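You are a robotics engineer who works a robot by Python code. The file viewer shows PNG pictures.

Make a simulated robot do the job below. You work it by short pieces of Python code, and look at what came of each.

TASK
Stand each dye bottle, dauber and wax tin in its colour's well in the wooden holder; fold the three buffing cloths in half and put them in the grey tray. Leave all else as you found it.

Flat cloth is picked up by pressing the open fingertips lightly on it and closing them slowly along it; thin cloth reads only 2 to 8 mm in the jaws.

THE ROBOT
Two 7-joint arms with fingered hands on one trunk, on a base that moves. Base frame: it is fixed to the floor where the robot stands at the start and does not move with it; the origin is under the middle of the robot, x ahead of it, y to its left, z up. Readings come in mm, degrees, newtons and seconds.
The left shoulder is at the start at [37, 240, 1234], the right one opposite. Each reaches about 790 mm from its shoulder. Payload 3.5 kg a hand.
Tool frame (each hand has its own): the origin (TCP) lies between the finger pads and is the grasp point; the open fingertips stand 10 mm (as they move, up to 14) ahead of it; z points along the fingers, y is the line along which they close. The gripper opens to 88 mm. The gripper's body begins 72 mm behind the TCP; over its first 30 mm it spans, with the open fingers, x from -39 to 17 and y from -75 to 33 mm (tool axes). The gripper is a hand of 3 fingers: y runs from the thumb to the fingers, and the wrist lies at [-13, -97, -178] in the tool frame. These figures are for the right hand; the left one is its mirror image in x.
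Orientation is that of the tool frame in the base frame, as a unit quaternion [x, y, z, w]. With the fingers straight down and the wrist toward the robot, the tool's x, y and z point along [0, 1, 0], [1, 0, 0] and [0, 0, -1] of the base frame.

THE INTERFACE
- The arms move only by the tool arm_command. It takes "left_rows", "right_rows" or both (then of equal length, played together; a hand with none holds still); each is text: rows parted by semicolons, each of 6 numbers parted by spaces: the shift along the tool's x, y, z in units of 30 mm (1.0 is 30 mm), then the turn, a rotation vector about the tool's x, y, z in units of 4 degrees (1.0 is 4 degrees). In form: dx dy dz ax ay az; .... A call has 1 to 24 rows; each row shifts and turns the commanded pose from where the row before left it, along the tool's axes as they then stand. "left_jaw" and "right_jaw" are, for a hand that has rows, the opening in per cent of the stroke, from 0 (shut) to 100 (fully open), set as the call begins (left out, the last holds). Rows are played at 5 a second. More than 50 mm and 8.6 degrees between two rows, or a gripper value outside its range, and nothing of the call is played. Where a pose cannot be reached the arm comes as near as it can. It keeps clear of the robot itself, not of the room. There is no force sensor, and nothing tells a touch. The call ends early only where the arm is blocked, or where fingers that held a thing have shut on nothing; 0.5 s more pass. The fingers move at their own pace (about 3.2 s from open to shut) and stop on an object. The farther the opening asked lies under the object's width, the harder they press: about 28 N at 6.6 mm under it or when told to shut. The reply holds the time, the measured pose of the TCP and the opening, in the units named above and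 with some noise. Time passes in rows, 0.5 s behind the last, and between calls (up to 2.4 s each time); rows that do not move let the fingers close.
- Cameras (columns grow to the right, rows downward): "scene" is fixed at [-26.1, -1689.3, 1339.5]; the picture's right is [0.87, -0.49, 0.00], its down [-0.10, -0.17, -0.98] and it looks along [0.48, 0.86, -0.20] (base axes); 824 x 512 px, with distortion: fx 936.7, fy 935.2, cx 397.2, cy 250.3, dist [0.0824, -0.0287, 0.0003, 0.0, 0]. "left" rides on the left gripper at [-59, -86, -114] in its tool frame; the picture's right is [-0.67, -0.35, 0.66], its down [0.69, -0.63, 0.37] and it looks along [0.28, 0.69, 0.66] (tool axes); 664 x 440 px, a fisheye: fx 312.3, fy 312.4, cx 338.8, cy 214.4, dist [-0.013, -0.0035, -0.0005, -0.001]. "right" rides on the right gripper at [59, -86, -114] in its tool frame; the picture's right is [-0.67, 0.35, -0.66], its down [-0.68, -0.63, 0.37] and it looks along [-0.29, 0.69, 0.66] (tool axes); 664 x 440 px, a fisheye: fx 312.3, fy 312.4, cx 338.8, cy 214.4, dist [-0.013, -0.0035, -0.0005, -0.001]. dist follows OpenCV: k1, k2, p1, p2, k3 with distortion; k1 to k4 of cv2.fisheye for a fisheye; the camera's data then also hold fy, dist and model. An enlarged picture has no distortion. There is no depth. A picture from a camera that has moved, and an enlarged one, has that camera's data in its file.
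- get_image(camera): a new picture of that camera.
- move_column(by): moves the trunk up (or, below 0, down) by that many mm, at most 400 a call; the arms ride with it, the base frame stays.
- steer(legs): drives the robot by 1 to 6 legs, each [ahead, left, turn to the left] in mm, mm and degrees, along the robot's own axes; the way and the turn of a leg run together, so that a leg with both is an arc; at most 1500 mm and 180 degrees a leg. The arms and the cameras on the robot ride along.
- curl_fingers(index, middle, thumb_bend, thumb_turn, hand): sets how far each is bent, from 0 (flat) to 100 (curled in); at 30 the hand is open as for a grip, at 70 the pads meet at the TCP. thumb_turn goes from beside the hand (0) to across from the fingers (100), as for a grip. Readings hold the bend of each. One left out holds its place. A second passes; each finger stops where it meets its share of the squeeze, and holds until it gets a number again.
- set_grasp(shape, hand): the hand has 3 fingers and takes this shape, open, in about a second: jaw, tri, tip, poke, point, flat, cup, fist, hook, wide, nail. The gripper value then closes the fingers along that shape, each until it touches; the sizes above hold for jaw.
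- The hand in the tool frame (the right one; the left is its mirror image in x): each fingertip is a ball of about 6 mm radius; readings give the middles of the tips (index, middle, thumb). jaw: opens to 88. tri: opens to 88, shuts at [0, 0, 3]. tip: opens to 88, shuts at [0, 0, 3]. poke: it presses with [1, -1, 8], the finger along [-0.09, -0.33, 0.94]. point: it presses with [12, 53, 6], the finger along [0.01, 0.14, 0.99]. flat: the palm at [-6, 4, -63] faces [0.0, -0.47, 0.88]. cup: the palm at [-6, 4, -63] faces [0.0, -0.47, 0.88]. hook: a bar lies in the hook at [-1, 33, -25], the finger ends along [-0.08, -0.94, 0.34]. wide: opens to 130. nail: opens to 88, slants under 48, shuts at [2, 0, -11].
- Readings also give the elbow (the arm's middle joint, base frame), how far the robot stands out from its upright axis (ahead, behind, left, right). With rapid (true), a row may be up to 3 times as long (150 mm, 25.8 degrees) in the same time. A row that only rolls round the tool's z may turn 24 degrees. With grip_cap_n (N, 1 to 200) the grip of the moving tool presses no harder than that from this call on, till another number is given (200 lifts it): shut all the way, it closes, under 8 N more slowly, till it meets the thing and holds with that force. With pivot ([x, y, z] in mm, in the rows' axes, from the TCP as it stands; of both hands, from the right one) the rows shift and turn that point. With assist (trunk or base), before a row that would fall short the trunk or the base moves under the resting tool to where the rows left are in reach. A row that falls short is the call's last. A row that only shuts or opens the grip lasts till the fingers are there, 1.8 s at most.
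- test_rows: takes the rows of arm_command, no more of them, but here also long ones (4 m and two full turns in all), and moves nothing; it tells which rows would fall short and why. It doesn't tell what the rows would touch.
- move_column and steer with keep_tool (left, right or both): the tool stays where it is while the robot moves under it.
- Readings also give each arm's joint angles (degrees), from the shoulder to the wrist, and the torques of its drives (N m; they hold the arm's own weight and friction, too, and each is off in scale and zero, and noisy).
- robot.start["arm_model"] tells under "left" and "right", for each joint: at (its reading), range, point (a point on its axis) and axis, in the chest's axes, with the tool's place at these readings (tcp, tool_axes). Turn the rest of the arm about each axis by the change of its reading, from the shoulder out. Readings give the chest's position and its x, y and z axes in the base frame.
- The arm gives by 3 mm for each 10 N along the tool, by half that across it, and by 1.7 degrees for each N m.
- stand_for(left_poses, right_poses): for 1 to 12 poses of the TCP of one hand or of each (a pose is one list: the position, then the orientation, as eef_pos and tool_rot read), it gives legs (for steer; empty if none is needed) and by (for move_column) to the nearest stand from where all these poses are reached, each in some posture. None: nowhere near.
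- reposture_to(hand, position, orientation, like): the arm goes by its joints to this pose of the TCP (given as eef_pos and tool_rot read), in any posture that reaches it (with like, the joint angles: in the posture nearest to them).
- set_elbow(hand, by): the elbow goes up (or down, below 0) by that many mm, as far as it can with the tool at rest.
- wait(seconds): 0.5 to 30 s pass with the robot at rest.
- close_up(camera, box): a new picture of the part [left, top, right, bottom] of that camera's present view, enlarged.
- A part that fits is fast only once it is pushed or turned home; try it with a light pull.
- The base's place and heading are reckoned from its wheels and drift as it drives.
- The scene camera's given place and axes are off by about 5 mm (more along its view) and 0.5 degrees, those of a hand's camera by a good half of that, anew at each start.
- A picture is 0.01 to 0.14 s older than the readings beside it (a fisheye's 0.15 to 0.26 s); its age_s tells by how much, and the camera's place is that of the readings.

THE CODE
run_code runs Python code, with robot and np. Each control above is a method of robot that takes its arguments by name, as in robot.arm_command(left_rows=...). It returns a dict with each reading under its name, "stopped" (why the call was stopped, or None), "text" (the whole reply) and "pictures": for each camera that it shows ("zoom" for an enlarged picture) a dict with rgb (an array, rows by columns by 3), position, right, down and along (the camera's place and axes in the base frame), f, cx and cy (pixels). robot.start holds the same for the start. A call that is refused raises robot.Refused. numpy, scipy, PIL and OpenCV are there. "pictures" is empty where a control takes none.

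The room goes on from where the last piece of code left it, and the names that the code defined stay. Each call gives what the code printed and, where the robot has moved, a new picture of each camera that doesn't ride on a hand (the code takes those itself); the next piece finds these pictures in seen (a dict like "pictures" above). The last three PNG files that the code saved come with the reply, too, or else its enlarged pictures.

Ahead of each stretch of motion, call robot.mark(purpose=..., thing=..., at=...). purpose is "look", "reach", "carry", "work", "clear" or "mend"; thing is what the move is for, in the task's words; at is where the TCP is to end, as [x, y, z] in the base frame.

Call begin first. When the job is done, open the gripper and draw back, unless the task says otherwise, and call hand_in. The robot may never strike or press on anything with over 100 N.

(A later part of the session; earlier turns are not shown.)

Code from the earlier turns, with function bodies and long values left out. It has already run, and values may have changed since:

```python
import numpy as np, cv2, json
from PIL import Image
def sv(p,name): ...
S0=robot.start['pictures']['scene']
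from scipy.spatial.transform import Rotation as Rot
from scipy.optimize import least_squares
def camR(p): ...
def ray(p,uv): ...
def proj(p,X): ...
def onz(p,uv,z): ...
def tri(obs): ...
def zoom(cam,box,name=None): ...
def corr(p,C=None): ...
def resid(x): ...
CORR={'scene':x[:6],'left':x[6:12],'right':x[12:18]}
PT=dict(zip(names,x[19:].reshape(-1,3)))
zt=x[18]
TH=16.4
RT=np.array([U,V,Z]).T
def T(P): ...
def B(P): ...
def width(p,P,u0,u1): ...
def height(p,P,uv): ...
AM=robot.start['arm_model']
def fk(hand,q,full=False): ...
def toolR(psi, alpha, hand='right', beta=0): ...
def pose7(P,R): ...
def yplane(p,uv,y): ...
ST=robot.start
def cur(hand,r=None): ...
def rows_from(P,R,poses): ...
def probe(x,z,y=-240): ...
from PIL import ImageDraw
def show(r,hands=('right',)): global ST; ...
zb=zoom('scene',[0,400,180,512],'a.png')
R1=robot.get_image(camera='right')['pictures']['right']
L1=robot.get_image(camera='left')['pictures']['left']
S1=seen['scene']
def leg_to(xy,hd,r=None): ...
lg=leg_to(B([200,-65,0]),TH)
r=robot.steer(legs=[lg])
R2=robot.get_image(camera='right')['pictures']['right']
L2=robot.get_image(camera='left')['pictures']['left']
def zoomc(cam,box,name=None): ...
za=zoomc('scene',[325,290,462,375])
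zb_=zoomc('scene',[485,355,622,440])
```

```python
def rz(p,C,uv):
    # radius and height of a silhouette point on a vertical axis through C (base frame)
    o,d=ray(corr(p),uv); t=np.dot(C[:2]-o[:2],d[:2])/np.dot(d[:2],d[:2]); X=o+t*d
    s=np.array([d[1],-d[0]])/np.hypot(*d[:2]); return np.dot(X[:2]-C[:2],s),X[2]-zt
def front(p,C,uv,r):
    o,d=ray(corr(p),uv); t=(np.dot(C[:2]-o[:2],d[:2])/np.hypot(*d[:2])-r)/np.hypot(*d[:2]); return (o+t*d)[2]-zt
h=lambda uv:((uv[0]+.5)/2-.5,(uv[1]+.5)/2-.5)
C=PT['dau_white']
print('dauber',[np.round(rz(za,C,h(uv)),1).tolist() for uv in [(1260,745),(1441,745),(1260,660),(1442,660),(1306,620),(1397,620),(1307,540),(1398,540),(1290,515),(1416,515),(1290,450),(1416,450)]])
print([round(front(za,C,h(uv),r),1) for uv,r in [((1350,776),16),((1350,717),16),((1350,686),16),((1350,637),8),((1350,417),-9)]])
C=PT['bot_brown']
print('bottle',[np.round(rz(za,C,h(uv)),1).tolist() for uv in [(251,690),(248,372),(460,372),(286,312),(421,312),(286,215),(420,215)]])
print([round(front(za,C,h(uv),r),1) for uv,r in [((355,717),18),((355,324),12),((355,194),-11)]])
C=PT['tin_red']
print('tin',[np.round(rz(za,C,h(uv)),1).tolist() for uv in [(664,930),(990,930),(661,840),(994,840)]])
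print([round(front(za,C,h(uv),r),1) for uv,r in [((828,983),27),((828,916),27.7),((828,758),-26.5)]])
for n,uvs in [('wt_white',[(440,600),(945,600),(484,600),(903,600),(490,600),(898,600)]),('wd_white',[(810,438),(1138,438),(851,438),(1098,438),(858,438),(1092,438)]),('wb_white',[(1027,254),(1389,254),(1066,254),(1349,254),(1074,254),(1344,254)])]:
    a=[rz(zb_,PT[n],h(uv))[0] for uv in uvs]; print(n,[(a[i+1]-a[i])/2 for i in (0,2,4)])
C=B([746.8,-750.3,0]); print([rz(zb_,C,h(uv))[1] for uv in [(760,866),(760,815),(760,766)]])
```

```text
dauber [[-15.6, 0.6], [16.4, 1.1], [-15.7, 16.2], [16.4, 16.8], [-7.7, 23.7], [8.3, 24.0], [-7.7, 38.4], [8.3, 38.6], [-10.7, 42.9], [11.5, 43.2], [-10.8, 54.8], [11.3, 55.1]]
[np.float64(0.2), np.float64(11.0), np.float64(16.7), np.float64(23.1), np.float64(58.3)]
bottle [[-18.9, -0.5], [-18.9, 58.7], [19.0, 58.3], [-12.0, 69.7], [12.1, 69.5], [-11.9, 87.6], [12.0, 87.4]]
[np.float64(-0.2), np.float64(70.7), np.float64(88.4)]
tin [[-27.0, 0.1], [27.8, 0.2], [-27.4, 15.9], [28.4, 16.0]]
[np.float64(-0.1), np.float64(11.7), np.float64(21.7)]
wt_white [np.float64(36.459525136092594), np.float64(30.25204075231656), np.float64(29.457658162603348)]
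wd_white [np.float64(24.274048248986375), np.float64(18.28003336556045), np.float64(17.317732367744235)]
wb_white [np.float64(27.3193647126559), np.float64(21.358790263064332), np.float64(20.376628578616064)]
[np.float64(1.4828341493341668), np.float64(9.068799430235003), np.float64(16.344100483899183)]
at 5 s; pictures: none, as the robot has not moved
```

```python
from scipy.ndimage import map_coordinates, gaussian_filter
PROF={'bot':[(18.0,0),(18.95,1.2),(18.95,59),(12,70),(12,87),(11,88)],
      'dau':[(16,0),(16,16.5),(8,23),(8,38),(11.1,43),(11.1,55),(9.9,57.2),(7.5,58)],
      'tin':[(27.4,0),(27.4,11.5),(27.9,11.5),(27.9,20),(26.5,21.5)]}
RINGS={'bot':[(12,70.3)],'dau':[(16,11)],'tin':[(27.9,11.5)]}
COL=['brown','black','red','white']
WELL={'tin':(0,16,36.4,30.3,29.4),'dau':(71.4,22,24.3,18.3,17.4),'bot':(133,36,27.35,21.35,20.4)}
def tcam(p,c=None,nz=None):
    q=dict(p); R=camR(p)@RT; pos=T(p['position'])
    for cc in (c,nz):
        if cc is not None:
            pos=pos+R.T@cc[:3]; R=(R.T@Rot.from_rotvec(np.radians(cc[3:])).as_matrix()).T
    q['position']=pos; q['right'],q['down'],q['along']=R; return q
PAR={'scene':CORR['scene'].copy(),'right':CORR['right'].copy(),'left':CORR['left'].copy(),'zt':np.array([729.]),
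     'holder':np.array([795.7,-583.3,0.]),'hd':np.array([71.4,133.,80.])}
ITEMS=[k+'_'+c for k in ('bot','dau','tin') for c in COL]
for n in ITEMS: PAR[n]=T(PT[n])[:2]
def well(n,PAR_=None):
    A=PAR_ or PAR; k,c=n.split('_'); h=A['holder']; du={'tin':0,'dau':A['hd'][0],'bot':A['hd'][1]}[k]; dv=(1.5-COL.index(c))*A['hd'][2]; a=np.radians(h[2])
    return np.array([h[0]+du*np.cos(a)-dv*np.sin(a),h[1]+du*np.sin(a)+dv*np.cos(a),A['zt'][0]+WELL[k][1]])
def circ(r,z,n=72):
    a=np.linspace(0,2*np.pi,n,endpoint=False); return np.c_[r*np.cos(a),r*np.sin(a),np.full(n,z)]
def objmask(cam,k,C,Ro=np.eye(3),m=None):
    if m is None: m=np.zeros(cam['rgb'].shape[:2],np.uint8)
    if (C-cam['position'])@cam['along']<25: return m
    pr=PROF[k]; cs=[proj(cam,circ(r,z,48)@Ro.T+C) for r,z in pr]
    for a,b in zip(cs[:-1],cs[1:]):
        cv2.fillConvexPoly(m,cv2.convexHull(np.clip(np.r_[a,b]*16,-1e6,1e6).astype(np.int32)),1,shift=4)
    return m
def handcaps(tips,hand='right'):
    s=1 if hand=='right' else -1; tips=np.array(tips,float); caps=[]
    for t,mx in ((tips[0],11),(tips[1],-14)):
        m=np.array([s*mx,27,-62.]); d=t-m; L=np.linalg.norm(d); e=d/L; a=min(43,(43**2-33**2+L*L)/(2*L)); hh=np.sqrt(max(43**2-a*a,0))
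        n=np.array([0,e[2],-e[1]]); pip=m+e*a+n*hh; caps+=[(m,pip,8.5),(pip,t,7.5)]
    b=np.array([0,-25,-75.]); t=tips[2]; d=t-b; L=np.linalg.norm(d); e=d/L; mid=b+d*0.47+np.array([0,-e[2],e[1]])*max(0,(t[1]+50)*0.22)
    caps+=[(b,mid,13),(mid,t,8)]
    caps+=[(np.array([s*11,27,-62.]),np.array([s*8,-30,-90.]),12),(np.array([-s*14,27,-62.]),np.array([-s*16,-30,-90.]),12),(np.array([-s*13,-50,-117.]),np.array([-s*13,-97,-178.]),38)]
    return caps
def capsmask(cam,caps,P,R,m,infl=2):
    for a,b,r in caps:
        for t in np.linspace(0,1,12):
            X=P+R@(a+(b-a)*t); d=X-cam['position']; D=np.linalg.norm(d)
            if D<r+infl+3: continue
            e=d/D; e1=np.cross(e,[0.3,0.5,0.81]); e1/=np.linalg.norm(e1); e2=np.cross(e,e1); an=np.linspace(0,6.283,16)
            Q=X+(r+infl)*(np.outer(np.cos(an),e1)+np.outer(np.sin(an),e2))
            if ((Q-cam['position'])@cam['along']).min()<8: continue
            cv2.fillConvexPoly(m,cv2.convexHull(np.clip(proj(cam,Q),-2e4,2e4).astype(np.int32)),1)
    return m
def outline(cam,k,C,Ro=np.eye(3)):
    # points (object frame) and tangents of the visible outline and colour rings
    c=Ro.T@(cam['position']-C); rho=np.hypot(c[0],c[1]); ph=np.arctan2(c[1],c[0]); pr=PROF[k]; X=[];Tn=[]
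    for (r0,z0),(r1,z1) in zip(pr[:-1],pr[1:]):
        if z1-z0<4: continue
        s=(r1-r0)/(z1-z0); cs=(r0+s*(c[2]-z0))/rho
        if abs(cs)>=1: continue
        for sg in (1,-1):
            a=ph+sg*np.arccos(cs); e=np.array([np.cos(a),np.sin(a),0])
            for z in np.arange(z0+1,z1-.5,1.5): X.append(e*(r0+s*(z-z0))+[0,0,z]); Tn.append(e*s+[0,0,1])
    for r,z in pr:
        q=circ(r,z,int(r*4)); X+=list(q); Tn+=list(np.c_[-q[:,1],q[:,0],0*q[:,0]]/r)
    X=np.array(X);Tn=np.array(Tn)
    m=objmask(cam,k,C,Ro); dt=cv2.distanceTransform(m,cv2.DIST_L2,3); uv=proj(cam,X@Ro.T+C)
    keep=map_coordinates(dt,uv[:,::-1].T,order=1,cval=99)<1.25
    X,Tn=list(X[keep]),list(Tn[keep])
    for r,z in RINGS[k]:
        q=circ(r,z,int(r*4)); vis=(q[:,:2]@c[:2])>r*r+0.25*r*rho; q=q[vis]; X+=list(q); Tn+=list(np.c_[-q[:,1],q[:,0],0*q[:,0]]/r)
    return np.array(X).reshape(-1,3),np.array(Tn).reshape(-1,3)
def edges(cam,Xw,Tw,W,occ,thr=5):
    if len(Xw)<2: return np.zeros(0,int),np.zeros((0,2)),np.zeros((0,2)),1
    if 'sm' not in cam['store']: cam['store']['sm']=gaussian_filter(np.sqrt(cam['rgb'].astype(float)/255)*255,(1,1,0))
    im=cam['store']['sm']; uv=proj(cam,Xw); t=proj(cam,Xw+Tw*.2)-uv; t/=np.linalg.norm(t,axis=1)[:,None]+1e-9; n=np.c_[-t[:,1],t[:,0]]
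    sc=cam['f']/np.mean((Xw-cam['position'])@cam['along']); w=max(2.5,W*sc); s=np.arange(-w-1,w+1.01,.5)
    H,Wd=im.shape[:2]; ok=(uv[:,0]>w+3)&(uv[:,0]<Wd-w-3)&(uv[:,1]>w+3)&(uv[:,1]<H-w-3)
    ok&=map_coordinates(occ,uv[:,::-1].T,order=0,cval=1)==0
    g=0
    for dt in (-2,0,2):
        S=uv[:,None,:]+s[None,:,None]*n[:,None,:]+dt*t[:,None,:]
        g=g+np.stack([map_coordinates(im[...,c],[S[...,1],S[...,0]],order=1,mode='nearest') for c in range(3)],-1)/3
    G=np.linalg.norm(g[:,2:]-g[:,:-2],axis=2); s=s[1:-1]
    pk=np.zeros_like(G); pk[:,1:-1]=np.where((G[:,1:-1]>=G[:,2:])&(G[:,1:-1]>=G[:,:-2]),G[:,1:-1],0)
    j=np.argmax(np.sqrt(pk)*np.exp(-.5*(s/(w*.9))**2),1); i=np.arange(len(j)); ok&=pk[i,j]>thr; j=np.clip(j,1,len(s)-2)
    a,b,c=G[i,j-1],G[i,j],G[i,j+1]; off=s[j]+.25*(a-c)/np.minimum(a-2*b+c,-1e-6)
    idx=np.where(ok)[0]; return idx,(uv+off[:,None]*n)[idx],n[idx],sc
STATE={n:'table' for n in ITEMS}
def itempos(n,st,A=None):
    A=A or PAR
    if st=='table': return np.r_[A[n],A['zt'][0]]
    if st=='well': return np.r_[well(n,A)[:2],A['zt'][0]+8]
VIEWS=[]; NS=[0]
def snap(cam,X,half,name=None,keep=True):
    # enlarged picture round the table-frame point X, 'half' mm to each side
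    full=robot.get_image(camera=cam)['pictures'][cam] if cam!='scene' else S0
    c=tcam(full,PAR[cam]); X=np.array(X,float); uv=proj(c,X); D=np.linalg.norm(X-c['position']); hp=half/D*c['f']
    H,Wd=full['rgb'].shape[:2]; hv=hp*(H/Wd if cam=='scene' else 1)
    box=[max(0,uv[0]-hp),max(0,uv[1]-hv),min(Wd,uv[0]+hp),min(H,uv[1]+hv)]
    return view(cam,box,name,keep)
def view(cam,box,name=None,keep=True):
    p=zoomc(cam,box,name) if box is not None else dict(robot.get_image(camera=cam)['pictures'][cam],cam=cam)
    p['store']={}; p['state']=dict(STATE); p['ST']=ST; p['nz']=None if cam=='scene' else 'nz_%s_%.1f'%(cam,ST['t'])
    if p['nz'] and p['nz'] not in PAR: PAR[p['nz']]=np.zeros(6)
    if keep: VIEWS.append(p)
    return p
def vcam(p,A=None):
    A=A or PAR; return tcam(p,A[p['cam']],A[p['nz']] if p['nz'] else None)
HELD={}
def heldpose(n,st,A=None):
    A=A or PAR; P,R=cur('right',st); h=A['h_'+n]; Ro=R@HELD[n]@Rot.from_rotvec(np.radians([h[3],h[4],0])).as_matrix(); return P+R@h[:3],Ro
def objpose(n,p,A=None):
    s=p['state'][n]
    return heldpose(n,p['ST'],A) if s=='held' else (itempos(n,s,A),np.eye(3))
def gather(p,W,only=None):
    cam=vcam(p); out=[]; base=np.zeros(p['rgb'].shape[:2],np.uint8)
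    for hd in ('right','left'):
        P,R=cur(hd,p['ST']); capsmask(cam,handcaps(p['ST'][hd+'_fingertips'],hd)+([(np.array([0,-97,-178.]),R.T@(T(p['ST'][hd+'_elbow'])-P),48)] if p['cam']!=hd else []),P,R,base)
    ms={}
    for n in ITEMS:
        C,Ro=objpose(n,p); ms[n]=(np.linalg.norm((C-cam['position'])[:2]),cv2.dilate(objmask(cam,n[:3],C,Ro),np.ones((7,7),np.uint8)))
    for n in ITEMS:
        if p['state'][n]=='well' or ms[n][1].sum()<150 or (only and n not in only): continue
        occ=base.copy()
        for o in ITEMS:
            if o!=n and (ms[o][0]<ms[n][0] or p['state'][o]=='held') and p['state'][n]!='held': occ|=ms[o][1]
        C,Ro=objpose(n,p)
        if (C-cam['position'])@cam['along']<60: continue
        X,Tn=outline(cam,n[:3],C,Ro); idx,uv,nr,sc=edges(cam,X@Ro.T+C,Tn@Ro.T,W,occ)
        if len(idx)>10: out.append(('obj',n,X[idx],uv,nr,sc))
    occ=base.copy()
    for o in ITEMS: occ|=ms[o][1]
    for n in ITEMS:
        if only and 'wells' not in only: break
        k=n[:3]; X=circ(WELL[k][2],0,90); Tn=np.c_[-X[:,1],X[:,0],0*X[:,0]]/WELL[k][2]; C=well(n)
        if (C-cam['position'])@cam['along']<60: continue
        idx,uv,nr,sc=edges(cam,X+C,Tn,min(W,3),occ)
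        if len(idx)>15: out.append(('well',n,X[idx],uv,nr,sc))
    p['meas']=out; return out
PRI={}
def prior(k):
    if k in PRI: return PRI[k]
    if k=='scene': return np.zeros(6),np.array([10,10,12,.6,.6,.6])
    if k in('left','right'): return np.zeros(6),np.array([3,3,3,.3,.3,.3])
    if k.startswith('nz'): return np.zeros(6),np.array([.5,.5,.5,.1,.1,.1])
    if k=='hd': return np.array([71.4,133,80.]),np.array([.7,.7,.3])
    return PAR[k].copy(),np.full(len(PAR[k]),20.)
def mres(p,A):
    cam=vcam(p,A); rs=[]
    for kind,n,X,uv,nr,sc in p['meas']:
        if kind=='obj': C,Ro=objpose(n,p,A); Xw=X@Ro.T+C
        else: Xw=X+well(n,A)
        rs.append(((proj(cam,Xw)-uv)*nr).sum(1)/sc)
    return rs
def fit(views,keys,Ws=(3,1.5,1),only=None,regather=None):
    keys=[k for k in keys if k in PAR]; pri={k:prior(k) for k in keys}; ix=np.cumsum([0]+[len(PAR[k]) for k in keys])
    def un(x):
        A=dict(PAR); A.update({k:x[ix[i]:ix[i+1]] for i,k in enumerate(keys)}); return A
    for W in Ws:
        for p in (regather if regather is not None else views): gather(p,W,only)
        def f(x):
            A=un(x); r=[]
            for p in views:
                for m,e in zip(p['meas'],mres(p,A)):
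                    sg=.2+.5/m[5]; c=sg*max(1,W); r.append(np.sign(e)*c*np.sqrt(np.log1p((e/c)**2))/sg*np.sqrt(8/max(len(e),40)))
            r+=[(A[k]-pri[k][0])/pri[k][1] for k in keys]; return np.concatenate(r)
        s=least_squares(f,np.concatenate([PAR[k] for k in keys]),x_scale='jac',max_nfev=12); PAR.update({k:v.copy() for k,v in un(s.x).items()})
    sd=np.sqrt(np.diag(np.linalg.inv(s.jac.T@s.jac))); return {k:sd[ix[i]:ix[i+1]] for i,k in enumerate(keys)}
def draw(p,name=None,k=1):
    cam=vcam(p); im=Image.fromarray(p['rgb']).resize((p['rgb'].shape[1]*k,p['rgb'].shape[0]*k),Image.BICUBIC); d=ImageDraw.Draw(im)
    for kind,n,X,uv,nr,sc in p.get('meas',[]):
        if kind=='obj': C,Ro=objpose(n,p); Xw=X@Ro.T+C
        else: Xw=X+well(n)
        for u,v in (proj(cam,Xw)+.5)*k-.5: d.ellipse([u-.8,v-.8,u+.8,v+.8],fill=(0,255,255))
    if name: im.save(name)
    return im
def rep(views):
    for p in views: print(p['cam'],[(m[0][0]+m[1],len(e),round(float(np.median(abs(e))),2)) for m,e in zip(p['meas'],mres(p,PAR))])
def sheet(ims,name):
    w=sum(i.width for i in ims); h=max(i.height for i in ims); o=Image.new('RGB',(w,h)); x=0
    for i in ims: o.paste(i,(x,0)); x+=i.width
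    o.save(name)
v1=view('scene',[290,270,462,377]); v2=view('scene',[400,330,620,440]); v3=view('right',[200,0,460,220]); v4=view('left',[340,0,620,150])
for p in VIEWS: gather(p,3)
sheet([draw(v1),draw(v2)],'a.png'); sheet([draw(v3),draw(v4)],'b.png'); rep(VIEWS)
```

```text
scene [('obot_brown', 154, 0.44), ('obot_black', 164, 0.55), ('obot_red', 146, 0.45), ('obot_white', 124, 0.29), ('odau_brown', 85, 0.35), ('odau_black', 177, 0.24), ('odau_red', 126, 0.25), ('odau_white', 170, 0.31), ('otin_brown', 181, 0.23), ('otin_red', 192, 0.43), ('otin_white', 187, 0.55), ('wdau_brown', 36, 0.29), ('wtin_brown', 55, 0.38)]
scene [('odau_white', 180, 0.31), ('otin_brown', 102, 0.29), ('otin_red', 69, 0.34), ('wbot_brown', 90, 0.21), ('wbot_black', 90, 0.08), ('wbot_red', 90, 0.04), ('wbot_white', 90, 0.11), ('wdau_brown', 90, 0.27), ('wdau_black', 90, 0.19), ('wdau_red', 90, 0.1), ('wdau_white', 90, 0.13), ('wtin_brown', 90, 0.39), ('wtin_black', 90, 0.33), ('wtin_red', 90, 0.23), ('wtin_white', 90, 0.15)]
right [('obot_brown', 189, 1.33), ('obot_black', 162, 1.65), ('obot_red', 95, 1.74), ('obot_white', 22, 2.07), ('odau_brown', 143, 1.95), ('odau_black', 54, 1.84), ('odau_red', 54, 2.14), ('otin_brown', 99, 1.97), ('otin_black', 31, 1.66), ('otin_red', 12, 2.34), ('otin_white', 108, 1.83)]
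left [('obot_brown', 172, 1.81), ('obot_black', 227, 1.9), ('obot_red', 136, 1.39), ('obot_white', 177, 0.3), ('odau_brown', 142, 1.79), ('odau_black', 32, 1.32), ('odau_red', 126, 1.97), ('odau_white', 50, 2.39), ('otin_brown', 19, 1.36), ('otin_black', 119, 1.71), ('otin_white', 120, 1.72)]
at 5 s; pictures: a.png, b.png
```

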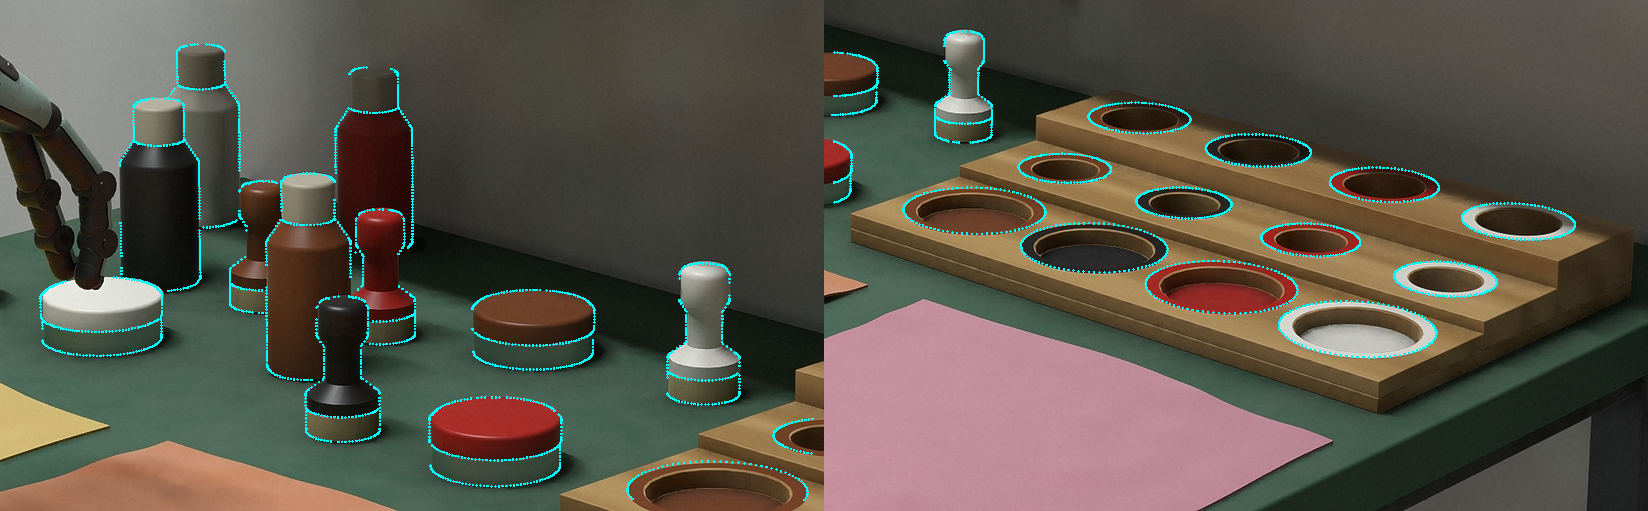

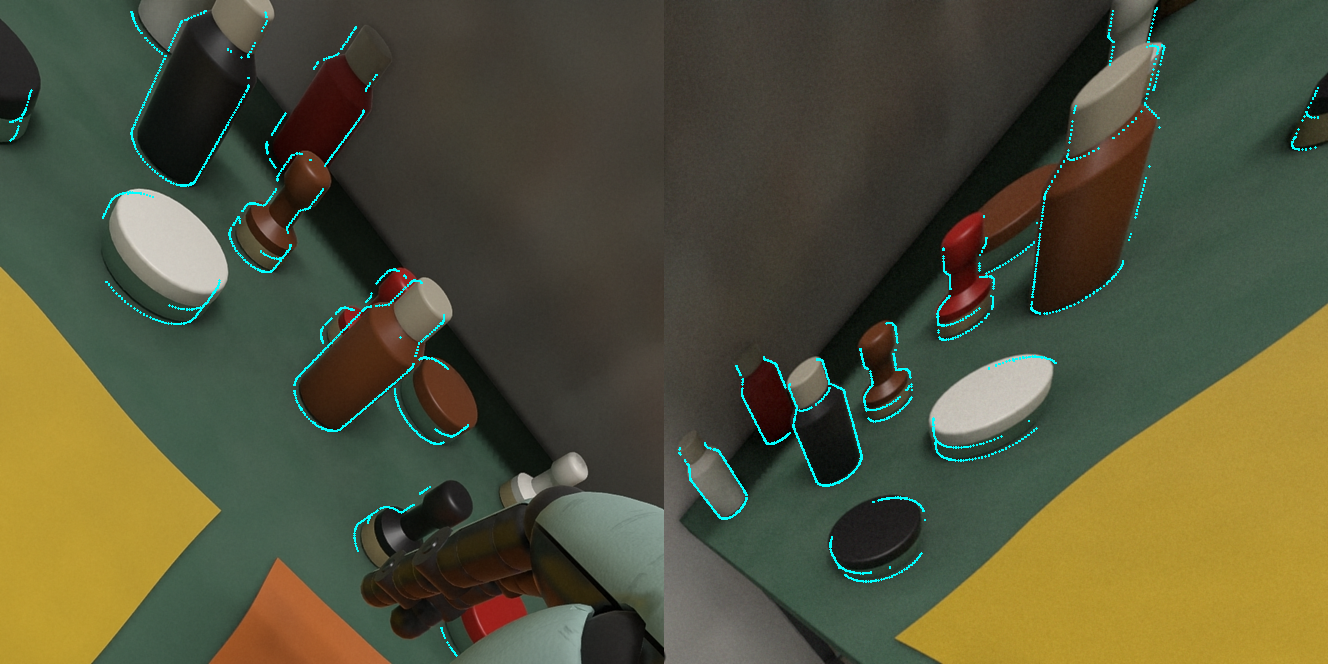

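```python
ODK='od1'; PAR[ODK]=np.zeros(3); PRI[ODK]=(np.zeros(3),np.array([10,10,1.])); ST['odk']=ODK
OC=np.array([800.,-200,0])
def odm(k,A=None):
    o=(A or PAR)[k]; Rz=Rot.from_euler('z',o[2],degrees=True).as_matrix(); return Rz, OC+np.r_[o[:2],0]-Rz@OC
def raw(hand,r): return T(r[hand+'_eef_pos']), RT.T@Rot.from_quat(r[hand+'_tool_rot']).as_matrix()
def cur(hand,r=None,A=None):
    r=r or ST; P,R=raw(hand,r); Rz,t=odm(r.get('odk',ODK),A); return Rz@P+t,Rz@R
def W2B(P):
    Rz,t=odm(ODK); return B(Rz.T@(np.array(P,float)-t))
def B2W(P):
    Rz,t=odm(ODK); return Rz@T(P)+t
def vcam(p,A=None):
    A=A or PAR; q=tcam(p,A[p['cam']],A[p['nz']] if p['nz'] else None)
    if p['cam']!='scene':
        Rz,t=odm(p['ST'].get('odk',ODK),A); q['position']=Rz@q['position']+t
        for k in('right','down','along'): q[k]=Rz@q[k]
    return q
def heldpose(n,st,A=None):
    A=A or PAR; P,R=cur('right',st,A); h=A['h_'+n]; Ro=R@HELD[n]@Rot.from_rotvec(np.radians([h[3],h[4],0])).as_matrix(); return P+R@h[:3],Ro
def snap(cam,X,half,name=None,keep=True):
    full=dict(robot.get_image(camera=cam)['pictures'][cam] if cam!='scene' else S0,cam=cam,nz=None,ST=ST)
    c=vcam(full); X=np.array(X,float); uv=proj(c,X); D=np.linalg.norm(X-c['position']); hp=half/D*c['f']
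    H,Wd=full['rgb'].shape[:2]; hv=hp*(H/Wd if cam=='scene' else 1)
    box=[max(0,uv[0]-hp),max(0,uv[1]-hv),min(Wd,uv[0]+hp),min(H,uv[1]+hv)]
    return view(cam,box,name,keep)
def show(r,hands=('right',)):
    global ST
    ST=r; r['odk']=ODK
    print('t',r['t'],'stopped',r['stopped'],'chest',B2W(r.get('chest position')),'bow %.1f'%np.degrees(np.arcsin(-r['chest axes'][0][2])),'trunk',r.get('trunk travel left (down, up)'))
    for h in hands:
        P,R=cur(h,r); print(' ',h,'P',P,'open',r[h+'_opening'],'elbow',B2W(r[h+'_elbow']).round(),'q',r[h+'_joint angles'])
PRI['scene']=(CORR['scene'].copy(),np.array([3,3,4,.2,.2,.2]))
import time; t0=time.time()
fit([v3,v4],[ODK],Ws=(8,5,3)); print(PAR[ODK])
def allkeys(views): return ['scene','right','left','zt','holder','hd']+sorted({p['ST'].get('odk',ODK) for p in views})+[n for n in ITEMS]+sorted({p['nz'] for p in views if p['nz']})
sd=fit(VIEWS,allkeys(VIEWS),Ws=(2,1)); rep(VIEWS)
for k in sd: print(k,PAR[k],sd[k])
sheet([draw(v3),draw(v4)],'b.png'); print(time.time()-t0)
```

```text
[-3.72  1.12  0.24]
scene [('obot_brown', 179, 0.18), ('obot_black', 164, 0.22), ('obot_red', 130, 0.29), ('obot_white', 126, 0.14), ('odau_brown', 87, 0.17), ('odau_black', 188, 0.2), ('odau_red', 126, 0.2), ('odau_white', 174, 0.17), ('otin_brown', 194, 0.11), ('otin_red', 182, 0.07), ('otin_white', 180, 0.07), ('wdau_brown', 38, 0.03), ('wtin_brown', 59, 0.07)]
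scene [('odau_white', 172, 0.18), ('otin_brown', 100, 0.12), ('otin_red', 55, 0.08), ('wbot_brown', 90, 0.05), ('wbot_black', 90, 0.04), ('wbot_red', 90, 0.05), ('wbot_white', 90, 0.06), ('wdau_brown', 90, 0.03), ('wdau_black', 90, 0.03), ('wdau_red', 90, 0.03), ('wdau_white', 90, 0.07), ('wtin_brown', 90, 0.04), ('wtin_black', 90, 0.07), ('wtin_red', 90, 0.05), ('wtin_white', 90, 0.07)]
right [('obot_brown', 215, 0.31), ('obot_black', 182, 0.46), ('obot_red', 161, 0.69), ('obot_white', 28, 0.15), ('odau_brown', 180, 0.27), ('odau_black', 73, 0.12), ('odau_red', 77, 0.31), ('otin_brown', 164, 0.2), ('otin_black', 66, 0.06), ('otin_red', 22, 1.09), ('otin_white', 193, 0.14)]
left [('obot_brown', 205, 0.29), ('obot_black', 242, 0.47), ('obot_red', 148, 0.41), ('obot_white', 230, 0.23), ('odau_brown', 174, 0.37), ('odau_black', 36, 0.32), ('odau_red', 176, 0.47), ('odau_white', 54, 0.23), ('otin_brown', 62, 0.27), ('otin_black', 201, 0.3), ('otin_white', 207, 0.24)]
scene [ 2.15  0.62  1.81 -0.14  0.02 -0.12] [2.82 2.1  3.22 0.04 0.12 0.06]
right [-1.49  0.62  2.68 -0.01 -0.08  0.06] [2.1  2.14 2.08 0.17 0.15 0.17]
left [-0.99  0.12 -1.75 -0.06  0.21 -0.03] [2.11 2.16 2.11 0.17 0.15 0.17]
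zt [730.55] [1.88]
holder [ 794.45 -584.38    0.1 ] [3.35 3.54 0.17]
hd [ 71.6  133.41  79.78] [0.27 0.39 0.13]
od1 [-0.66  0.56  0.16] [4.16 4.16 0.27]
bot_brown [ 827.56 -187.08] [3.75 3.67]
bot_black [872.43 -33.48] [3.97 3.77]
bot_red [991.78 -59.47] [3.98 3.92]
bot_white [962.57  36.71] [4.1 3.9]
dau_brown [882.59 -96.79] [3.88 3.76]
dau_black [ 776.15 -263.56] [3.64 3.6 ]
dau_red [ 886.88 -172.64] [3.78 3.75]
dau_white [ 926.09 -338.87] [3.6  3.76]
tin_brown [ 916.71 -242.15] [3.7  3.76]
tin_black [776.87  15.6 ] [4.04 3.67]
tin_red [ 789.64 -343.29] [3.55 3.58]
tin_white [791.93 -86.04] [3.87 3.66]
nz_left_4.6 [-0.03  0.   -0.05 -0.01  0.02 -0.  ] [0.5 0.5 0.5 0.1 0.1 0.1]
nz_right_4.6 [-0.04  0.02  0.07 -0.   -0.01  0.01] [0.5 0.5 0.5 0.1 0.1 0.1]
5.190340280532837
at 5 s; pictures: b.png
```

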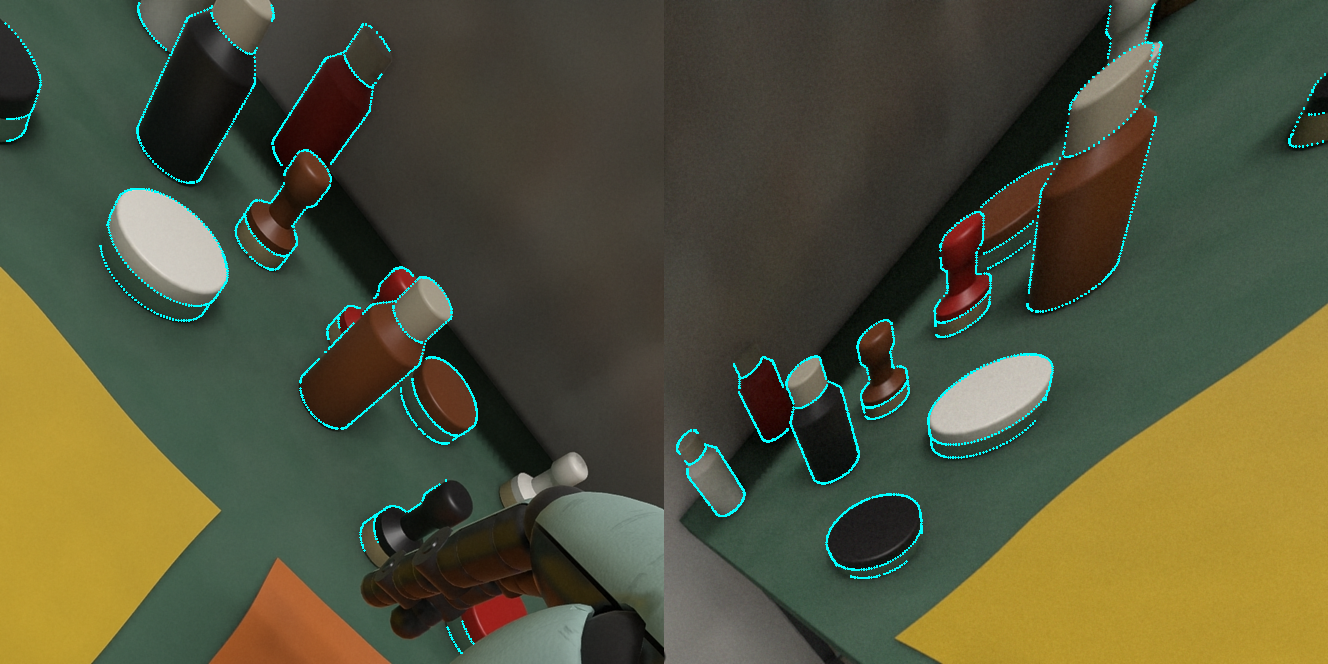

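```python
CMD={h:raw(h,ST) for h in('left','right')}
def resync(hs=('left','right')):
    for h in hs: CMD[h]=raw(h,ST)
def cmd(h):
    Rz,t=odm(ODK); return Rz@CMD[h][0]+t,Rz@CMD[h][1]
def plan(wps,acc=12.,tail=0):
    # wps: list of dict(right=(P,R), left=(P,R), v=mm per row, b=blend radius at this point)
    hands=[h for h in('left','right') if any(h in w for w in wps)]; st={h:cmd(h) for h in hands}; last=dict(st); K=[np.concatenate([np.r_[st[h][0],0,0,0] for h in hands])]
    for w in wps:
        last.update({h:w[h] for h in hands if h in w})
        K.append(np.concatenate([np.r_[last[h][0],np.degrees(Rot.from_matrix(last[h][1]@st[h][1].T).as_rotvec())] for h in hands]))
    def dist(d):
        d=np.atleast_2d(d).reshape(-1,len(hands),2,3); n=np.linalg.norm(d,axis=3); return np.maximum(n[...,0],n[...,1]*6).max(1)
    pts=[K[0]]; vm=[wps[0].get('v',40)]; a=K[0]
    for i,w in enumerate(wps):
        b=K[i+1]; L=dist(b-K[i])[0]; v=w.get('v',40); bl=w.get('b',0) if i+1<len(wps) else 0
        if bl: L2=dist(K[i+2]-b)[0]; e=b-(b-K[i])*min(bl/max(L,1e-6),.5); f=b+(K[i+2]-b)*min(bl/max(L2,1e-6),.5)
        else: e=b
        n=max(2,int(dist(e-a)[0]/1.)+1)
        for t in np.linspace(0,1,n)[1:]: pts.append(a+(e-a)*t); vm.append(v)
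        if bl:
            n=max(4,int(dist(e-b)[0]+dist(f-b)[0])); v2=wps[i+1].get('v',40)
            for t in np.linspace(0,1,n)[1:]: pts.append((1-t)**2*e+2*t*(1-t)*b+t*t*f); vm.append(min(v+(v2-v)*t,max(8,bl*.8)))
            a=f
        else: a=b; vm[-1]=min(vm[-1],w.get('ve',3.))
    pts=np.array(pts); ds=np.maximum(dist(np.diff(pts,axis=0)),1e-6); v=np.array(vm,float); v[0]=min(v[0],3.)
    for i in range(1,len(v)): v[i]=min(v[i],np.sqrt(v[i-1]**2+2*acc*ds[i-1]))
    for i in range(len(v)-2,-1,-1): v[i]=min(v[i],np.sqrt(v[i+1]**2+2*acc*ds[i]))
    tt=np.r_[0,np.cumsum(ds/((v[1:]+v[:-1])/2))]; N=max(1,int(np.ceil(tt[-1]-.15))); ts=np.r_[np.linspace(0,tt[-1],N+1)[1:],[tt[-1]]*tail]
    X=np.stack([np.interp(ts,tt,pts[:,j]) for j in range(pts.shape[1])],1)
    return {h:[(x[6*i:6*i+3],Rot.from_rotvec(np.radians(x[6*i+3:6*i+6])).as_matrix()@st[h][1]) for x in X] for i,h in enumerate(hands)}
def chest(r=None):
    r=r or ST; Rz,t=odm(ODK); return B2W(r['chest position']),Rz@RT.T@np.array(r['chest axes']).T
def ik(hand,q,P,R,ch=None,it=30):
    cp,cR=ch or chest(); P=cR.T@(P-cp); R=cR.T@R; q=np.array(q,float); rg=np.array(AM[hand]['range'])
    for i in range(it):
        p,Q,pts,ax=fk(hand,q,True); e=np.r_[P-p,200*Rot.from_matrix(R@Q.T).as_rotvec()]
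        if np.linalg.norm(e)<.3: break
        J=np.r_[np.cross(ax,p-pts).T,200*ax.T]; dq=J.T@np.linalg.solve(J@J.T+200*np.eye(6),e); dq=np.degrees(dq); q=np.clip(q+dq*min(1,15/abs(dq).max()),rg[:,0],rg[:,1])
    return q,np.linalg.norm(e),pts@cR.T+cp
def tipsfor(op,hand='right'):
    s=1 if hand=='right' else -1; return [[5*s,op/2+6,3],[-9*s,op/2+6,3],[0,-op/2-6.5,2]]
def spheres(caps,P,R,n=7):
    return np.array([np.r_[P+R@(a+(b-a)*t),r] for a,b,r in caps for t in np.linspace(0,1,n)])
def boxd(S,lo,hi):
    d=np.maximum(np.maximum(np.array(lo)-S[:,:3],S[:,:3]-np.array(hi)),0); return (np.linalg.norm(d,axis=1)-S[:,3]).min()
def clear(S,skip=()):
    z0=PAR['zt'][0]; hu,hv=PAR['holder'][:2]; o={}
    o['table']=boxd(S,[435,-775,z0-32],[1034,82,z0]); o['wall']=(1034-S[:,0]-S[:,3]).min(); o['shelf']=boxd(S,[797,-777,1088],[1040,86,1108])
    o['holder']=min(boxd(S,[hu-49,hv-166,z0],[hu+165,hv+163,z0+16]),boxd(S,[hu+42,hv-166,z0],[hu+165,hv+163,z0+22]),boxd(S,[hu+100,hv-166,z0],[hu+165,hv+163,z0+36]))
    for n in ITEMS:
        if STATE[n]=='held' or n in skip: continue
        C=itempos(n,STATE[n]); rr=np.hypot(S[:,0]-C[0],S[:,1]-C[1]); zz=S[:,2]-C[2]
        cy={'bot':[(19,62),(15.5,68),(12,88)],'dau':[(16,20),(11.1,58)],'tin':[(28,21.5)]}[n[:3]]
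        o[n]=min((np.hypot(np.maximum(rr-r,0),np.maximum(zz-hh,0))-S[:,3]).min() for r,hh in cy)
    return {k:v for k,v in o.items() if k not in skip}
def check(path,op,hand='right',held=None,skip=(),ch=None,q=None,lim=25):
    q=ST[hand+'_joint angles'] if q is None else q; best={}; s=1 if hand=='right' else -1; me=0; ez=[]
    caps=handcaps(tipsfor(op,hand),hand)+[(np.array([59.*s,-86,-114]),np.array([40.*s,-80,-125]),18)]
    ps=[cmd(hand)]+path[hand]
    for i in range(1,len(ps)):
        q,e,pts=ik(hand,q,*ps[i],ch=ch); me=max(me,e); ez.append(int(pts[3][2]))
        grp={'arm':spheres([(pts[2],pts[3],50),(pts[3],pts[5],46)],np.zeros(3),np.eye(3),9)}
        grp['hand']=np.concatenate([spheres(caps,ps[i-1][0]*(1-t)+ps[i][0]*t,ps[i][1]) for t in(.34,.67,1)])
        if held:
            hh=PAR['h_'+held]; Ro=ps[i][1]@HELD[held]; ring=np.concatenate([circ(r,z,20) for r,z in PROF[held[:3]][:3]])@Ro.T+ps[i][1]@hh[:3]
            grp['held']=np.concatenate([np.c_[ring+ps[i-1][0]*(1-t)+ps[i][0]*t,np.zeros(len(ring))] for t in(.25,.5,.75,1)])
        for g,S in grp.items():
            for k,v in clear(S,skip).items():
                if v<best.get((g,k),(1e9,))[0]: best[(g,k)]=(v,i)
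    print('rows',len(ps)-1,'ik err %.1f'%me,'elbow z',ez,'q',q.round()); print('  ',['%s-%s %.0f @%d'%(g,k,v,i) for (g,k),(v,i) in sorted(best.items(),key=lambda x:x[1][0]) if v<lim])
    return q
def rowtxt(path): return {h+'_rows':rows_from(*cmd(h),path[h]) for h in path}
def test(path):
    n=len(next(iter(path.values()))); st=max(1,int(np.ceil(n/24))); p={h:v[::-1][::st][::-1] for h,v in path.items()}
    t=robot.test_rows(**rowtxt(p))['text']; print('TEST',t.split('\n')[0]); return 'every row' in t
def go(path,jaw=None,cap=None,**kw):
    n=len(next(iter(path.values()))); k=int(np.ceil(n/24)); cuts=np.linspace(0,n,k+1).astype(int)
    for a,b in zip(cuts[:-1],cuts[1:]):
        p={h:v[a:b] for h,v in path.items()}; args=rowtxt(p)
        if jaw is not None and a==0:
            for h in p:
                j=jaw.get(h) if isinstance(jaw,dict) else jaw
                if j is not None: args[h+'_jaw']=float(np.clip(j/88*100,0,100))
        if cap is not None and a==0: args['grip_cap_n']=cap
        r=robot.arm_command(**args,**kw); Rz,t=odm(ODK)
        for h in p: CMD[h]=(Rz.T@(p[h][-1][0]-t),Rz.T@p[h][-1][1])
        show(r,tuple(p))
        for h in p:
            P,R=cur(h); Pc,Rc=cmd(h); print('   err',P-Pc,np.degrees(Rot.from_matrix(R@Rc.T).as_rotvec()))
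        if r['stopped'] or 'short' in r['text']: print('!!',r['text']); resync(tuple(p)); raise RuntimeError('stopped')
    return r
def mark(purpose,thing,P): robot.mark(purpose=purpose,thing=thing,at=[float(round(v,1)) for v in W2B(P)])
n='bot_brown'; Rg=toolR(-48,30); G=itempos(n,'table')+[0,0,49]; pre=G-Rg[:,2]*62
path=plan([dict(right=(np.array([690,-235,865.]),toolR(-25,15)),b=60),dict(right=(pre,Rg))]); check(path,62); test(path)
path2=plan([dict(right=(pre,Rg)),dict(right=(G,Rg),v=15)]); check(path2,62)
```

```text
rows 12 ik err 0.2 elbow z [778, 779, 782, 787, 792, 798, 803, 808, 814, 818, 821, 822] q [  43.   12.  -14.  106.   28. -115.  118.]
   ['arm-table 17 @5']
TEST every row is in reach
rows 17 ik err 0.2 elbow z [778, 781, 785, 789, 793, 797, 802, 806, 811, 816, 818, 820, 820, 820, 821, 822, 823] q [  43.   12.  -19.   95.   20. -101.  118.]
   ['hand-bot_brown 10 @17', 'arm-table 21 @6']
at 5 s; pictures: scene
```

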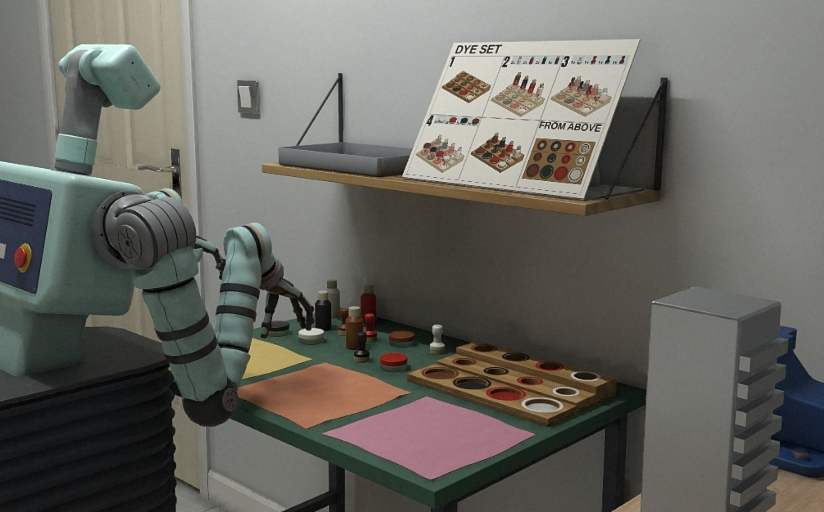

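```python
mark('reach','brown dye bottle',G)
r=robot.set_elbow(hand='right',by=80); show(r); resync(('right',))
path=plan([dict(right=(np.array([690,-235,865.]),toolR(-25,15)),b=60),dict(right=(pre,Rg))]); check(path,62)
if test(path): go(path,jaw=62)
v5=snap('right',itempos(n,'table')+[20,0,30],130); v6=view('right',None); 
for p in (v5,v6): gather(p,3)
sheet([draw(v5),draw(v6)],'a.png'); rep([v5,v6])
```

```text
t 5.4 stopped None chest [ 240.86  -66.32 1076.6 ] bow 13.4 trunk [-159.0, 296.0]
  right P [ 601.   -235.93  827.9 ] open 87.8 elbow [ 368. -357.  782.] q [23.9, 13.1, -13.6, 144.2, 72.7, -160.8, 95.5]
rows 12 ik err 0.2 elbow z [783, 785, 787, 791, 796, 802, 808, 814, 819, 823, 826, 827] q [  44.   15.  -17.  107.   31. -116.  122.]
   ['arm-table 19 @5']
TEST every row is in reach
t 8.8 stopped None chest [ 241.23  -66.12 1077.1 ] bow 13.4 trunk [-159.0, 296.0]
  right P [ 803.71 -208.32  835.2 ] open 63.4 elbow [ 466. -345.  828.] q [43.3, 14.9, -16.5, 107.7, 31.7, -116.8, 122.7]
   err [-0.81 -0.51  1.96] [ 0.08 -0.19 -0.14]
right [('obot_brown', 152, 1.35), ('obot_black', 235, 1.5), ('obot_red', 218, 0.87), ('obot_white', 114, 0.87), ('odau_brown', 152, 1.11), ('odau_black', 18, 2.74), ('odau_red', 116, 1.3), ('odau_white', 31, 2.49), ('otin_brown', 192, 2.07), ('otin_black', 100, 1.33), ('otin_white', 157, 1.99), ('wbot_black', 21, 0.74)]
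right [('obot_brown', 159, 1.39), ('obot_black', 233, 0.8), ('obot_red', 218, 0.81), ('obot_white', 59, 0.32), ('odau_brown', 156, 1.06), ('odau_black', 29, 2.28), ('odau_red', 126, 1.4), ('odau_white', 24, 2.69), ('otin_brown', 191, 2.01), ('otin_black', 72, 1.16), ('otin_white', 128, 1.34), ('wbot_black', 54, 1.58), ('wbot_red', 78, 1.73), ('wbot_white', 86, 1.91), ('wdau_red', 77, 2.34), ('wdau_white', 87, 1.6), ('wtin_red', 67, 1.58), ('wtin_white', 90, 1.34)]
at 9 s; pictures: scene, a.png
```

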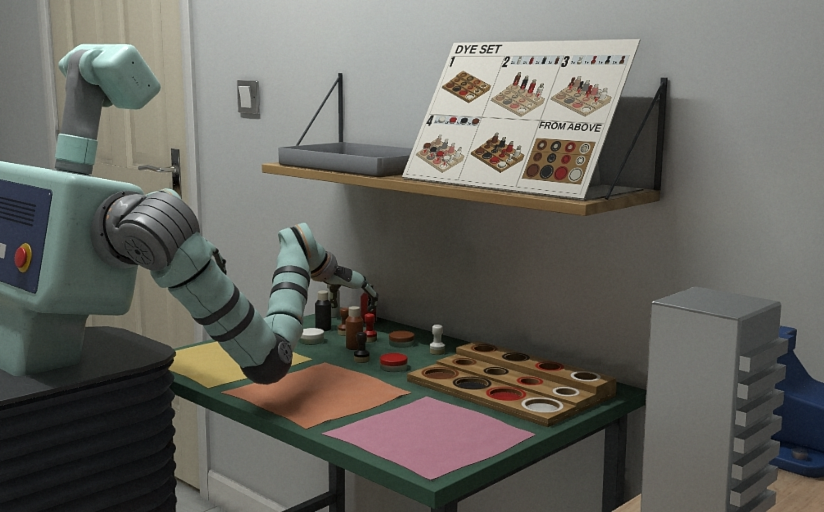

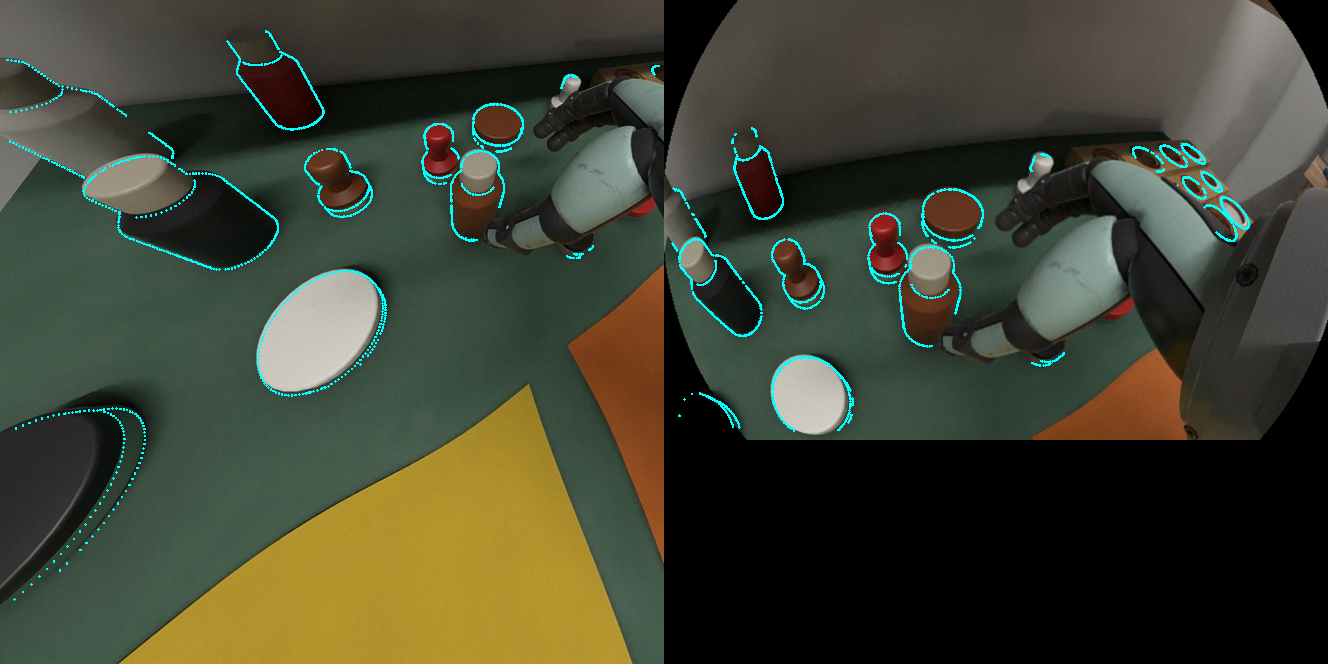

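```python
v7=snap('right',well('bot_red')+[-40,0,0],110); v8=snap('right',itempos(n,'table')+[40,0,30],60)
v9=view('left',[340,0,620,150])
fit([v5,v6,v7,v8],[v5['nz'],ODK,'right'],Ws=(4,3))
sd=fit(VIEWS,allkeys(VIEWS),Ws=(2,1,1)); rep(VIEWS)
for k in sd: print(k,PAR[k],sd[k])
sheet([draw(v7),draw(v8)],'a.png')
def tipimg(hand,name=None,half=60,cam=None):
    P,R=cur(hand); p=snap(cam or hand,P,half,keep=False); c=vcam(p); im=Image.fromarray(p['rgb']); d=ImageDraw.Draw(im)
    for t in ST[hand+'_fingertips']:
        X=P+R@np.array(t); e=X-c['position']; e/=np.linalg.norm(e); e1=np.cross(e,[.3,.5,.8]); e1/=np.linalg.norm(e1); e2=np.cross(e,e1); an=np.linspace(0,6.283,24)
        for u,v in proj(c,X+6*(np.outer(np.cos(an),e1)+np.outer(np.sin(an),e2))): d.ellipse([u-.8,v-.8,u+.8,v+.8],fill=(0,255,255))
    if name: im.save(name)
    return im
sheet([tipimg('right',half=45),tipimg('right',half=70,cam='scene')],'b.png')
sheet([tipimg('right',half=70,cam='left'),draw(v9)],'c.png')
```

```text
scene [('obot_brown', 155, 0.13), ('obot_black', 162, 0.26), ('obot_red', 136, 0.27), ('obot_white', 127, 0.35), ('odau_brown', 88, 0.2), ('odau_black', 164, 0.27), ('odau_red', 138, 0.18), ('odau_white', 178, 0.23), ('otin_brown', 184, 0.26), ('otin_red', 201, 0.09), ('otin_white', 181, 0.16), ('wdau_brown', 38, 0.04), ('wtin_brown', 59, 0.1)]
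scene [('odau_white', 183, 0.21), ('otin_brown', 102, 0.25), ('otin_red', 69, 0.08), ('wbot_brown', 90, 0.07), ('wbot_black', 90, 0.08), ('wbot_red', 90, 0.06), ('wbot_white', 90, 0.07), ('wdau_brown', 90, 0.05), ('wdau_black', 90, 0.05), ('wdau_red', 90, 0.07), ('wdau_white', 90, 0.1), ('wtin_brown', 90, 0.08), ('wtin_black', 90, 0.11), ('wtin_red', 90, 0.11), ('wtin_white', 90, 0.07)]
right [('obot_brown', 223, 0.3), ('obot_black', 164, 0.42), ('obot_red', 172, 0.38), ('obot_white', 23, 0.09), ('odau_brown', 189, 0.29), ('odau_black', 73, 0.19), ('odau_red', 74, 0.29), ('otin_brown', 166, 0.17), ('otin_black', 63, 0.08), ('otin_red', 21, 0.78), ('otin_white', 193, 0.1)]
left [('obot_brown', 205, 0.27), ('obot_black', 249, 0.49), ('obot_red', 143, 0.6), ('obot_white', 219, 0.3), ('odau_brown', 181, 0.38), ('odau_black', 35, 0.21), ('odau_red', 170, 0.43), ('odau_white', 51, 0.24), ('otin_brown', 61, 0.19), ('otin_black', 200, 0.3), ('otin_white', 193, 0.26)]
right [('obot_brown', 157, 0.25), ('obot_black', 229, 0.26), ('obot_red', 219, 0.53), ('obot_white', 111, 0.24), ('odau_brown', 159, 0.27), ('odau_black', 23, 0.56), ('odau_red', 116, 0.38), ('odau_white', 34, 0.56), ('otin_brown', 219, 0.46), ('otin_black', 98, 0.07), ('otin_white', 151, 0.11), ('wbot_black', 25, 1.41)]
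right [('obot_brown', 160, 0.33), ('obot_black', 232, 0.18), ('obot_red', 214, 0.29), ('obot_white', 69, 0.17), ('odau_brown', 163, 0.19), ('odau_black', 23, 0.44), ('odau_red', 124, 0.36), ('odau_white', 37, 0.66), ('otin_brown', 201, 0.65), ('otin_black', 58, 0.28), ('otin_white', 155, 0.1), ('wbot_black', 73, 1.35), ('wbot_red', 76, 1.52), ('wbot_white', 86, 1.75), ('wdau_black', 32, 1.42), ('wdau_red', 79, 2.44), ('wdau_white', 87, 1.54), ('wtin_black', 24, 0.98), ('wtin_red', 85, 1.58), ('wtin_white', 90, 1.28)]
right [('wbot_black', 51, 0.44), ('wbot_red', 60, 0.61), ('wbot_white', 65, 0.6), ('wdau_red', 54, 0.53), ('wdau_white', 58, 0.58), ('wtin_red', 30, 0.61), ('wtin_white', 54, 0.83)]
right [('obot_brown', 136, 0.11), ('odau_red', 127, 0.15), ('otin_brown', 196, 0.12)]
left [('obot_brown', 210, 0.35), ('obot_black', 237, 0.45), ('obot_red', 147, 0.52), ('obot_white', 226, 0.21), ('odau_brown', 181, 0.31), ('odau_black', 37, 0.16), ('odau_red', 181, 0.42), ('odau_white', 52, 0.23), ('otin_brown', 61, 0.07), ('otin_black', 207, 0.47), ('otin_white', 201, 0.28)]
scene [ 2.35  1.25  1.64 -0.09  0.03 -0.02] [2.82 1.94 3.19 0.04 0.12 0.05]
right [-0.09 -0.32  2.76 -0.1  -0.    0.  ] [0.91 1.04 1.87 0.1  0.11 0.13]
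left [-1.08 -1.15 -2.28 -0.02  0.12 -0.12] [1.51 1.23 1.79 0.13 0.11 0.13]
zt [731.34] [1.66]
holder [ 793.7  -584.71   -0.19] [3.29 3.52 0.15]
hd [ 71.31 133.06  79.98] [0.23 0.29 0.12]
od1 [-1.38  2.47  0.13] [3.81 3.7  0.21]
bot_brown [ 828.75 -186.18] [3.72 3.63]
bot_black [873.66 -32.33] [3.94 3.71]
bot_red [992.99 -58.46] [3.93 3.87]
bot_white [963.62  37.8 ] [4.06 3.84]
dau_brown [883.79 -95.67] [3.85 3.72]
dau_black [ 777.5  -262.71] [3.62 3.57]
dau_red [ 888.03 -171.75] [3.75 3.71]
dau_white [ 927.51 -337.84] [3.56 3.74]
tin_brown [ 918.15 -241.48] [3.66 3.74]
tin_black [777.78  16.7 ] [4.   3.59]
tin_red [ 789.97 -343.05] [3.53 3.56]
tin_white [793.02 -84.87] [3.85 3.6 ]
nz_left_4.6 [ 0.08 -0.22  0.4  -0.05 -0.    0.01] [0.41 0.41 0.42 0.08 0.08 0.07]
nz_left_8.8 [-0.11  0.18 -0.46  0.05  0.01 -0.02] [0.41 0.41 0.42 0.08 0.08 0.07]
nz_right_4.6 [-0.07 -0.06  0.13  0.   -0.01  0.05] [0.48 0.49 0.42 0.08 0.08 0.07]
nz_right_8.8 [ 0.06  0.05 -0.06 -0.01  0.01 -0.05] [0.48 0.48 0.42 0.08 0.08 0.07]
Traceback (most recent call last):
  File "code18", line 26, in snap
    return view(cam,box,name,keep)
  File "code17", line 99, in view
    p=zoomc(cam,box,name) if box is not None else dict(robot.get_image(camera=cam)['pictures'][cam],cam=cam)
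      ~~~~~^^^^^^^^^^^^^^
  File "code15", line 3, in zoomc
    p=zoom(cam,box,name); p['cam']=cam; return p
  File "code3", line 45, in zoom
    p=robot.close_up(camera=cam,box=[int(b) for b in box])['pictures']['zoom']
      ~~~~~~~~~~~~~~^^^^^^^^^^^^^^^^^^^^^^^^^^^^^^^^^^^^^^
Refused: -28 is not a number from 0 to 440
at 9 s; pictures: a.png, b.png
```

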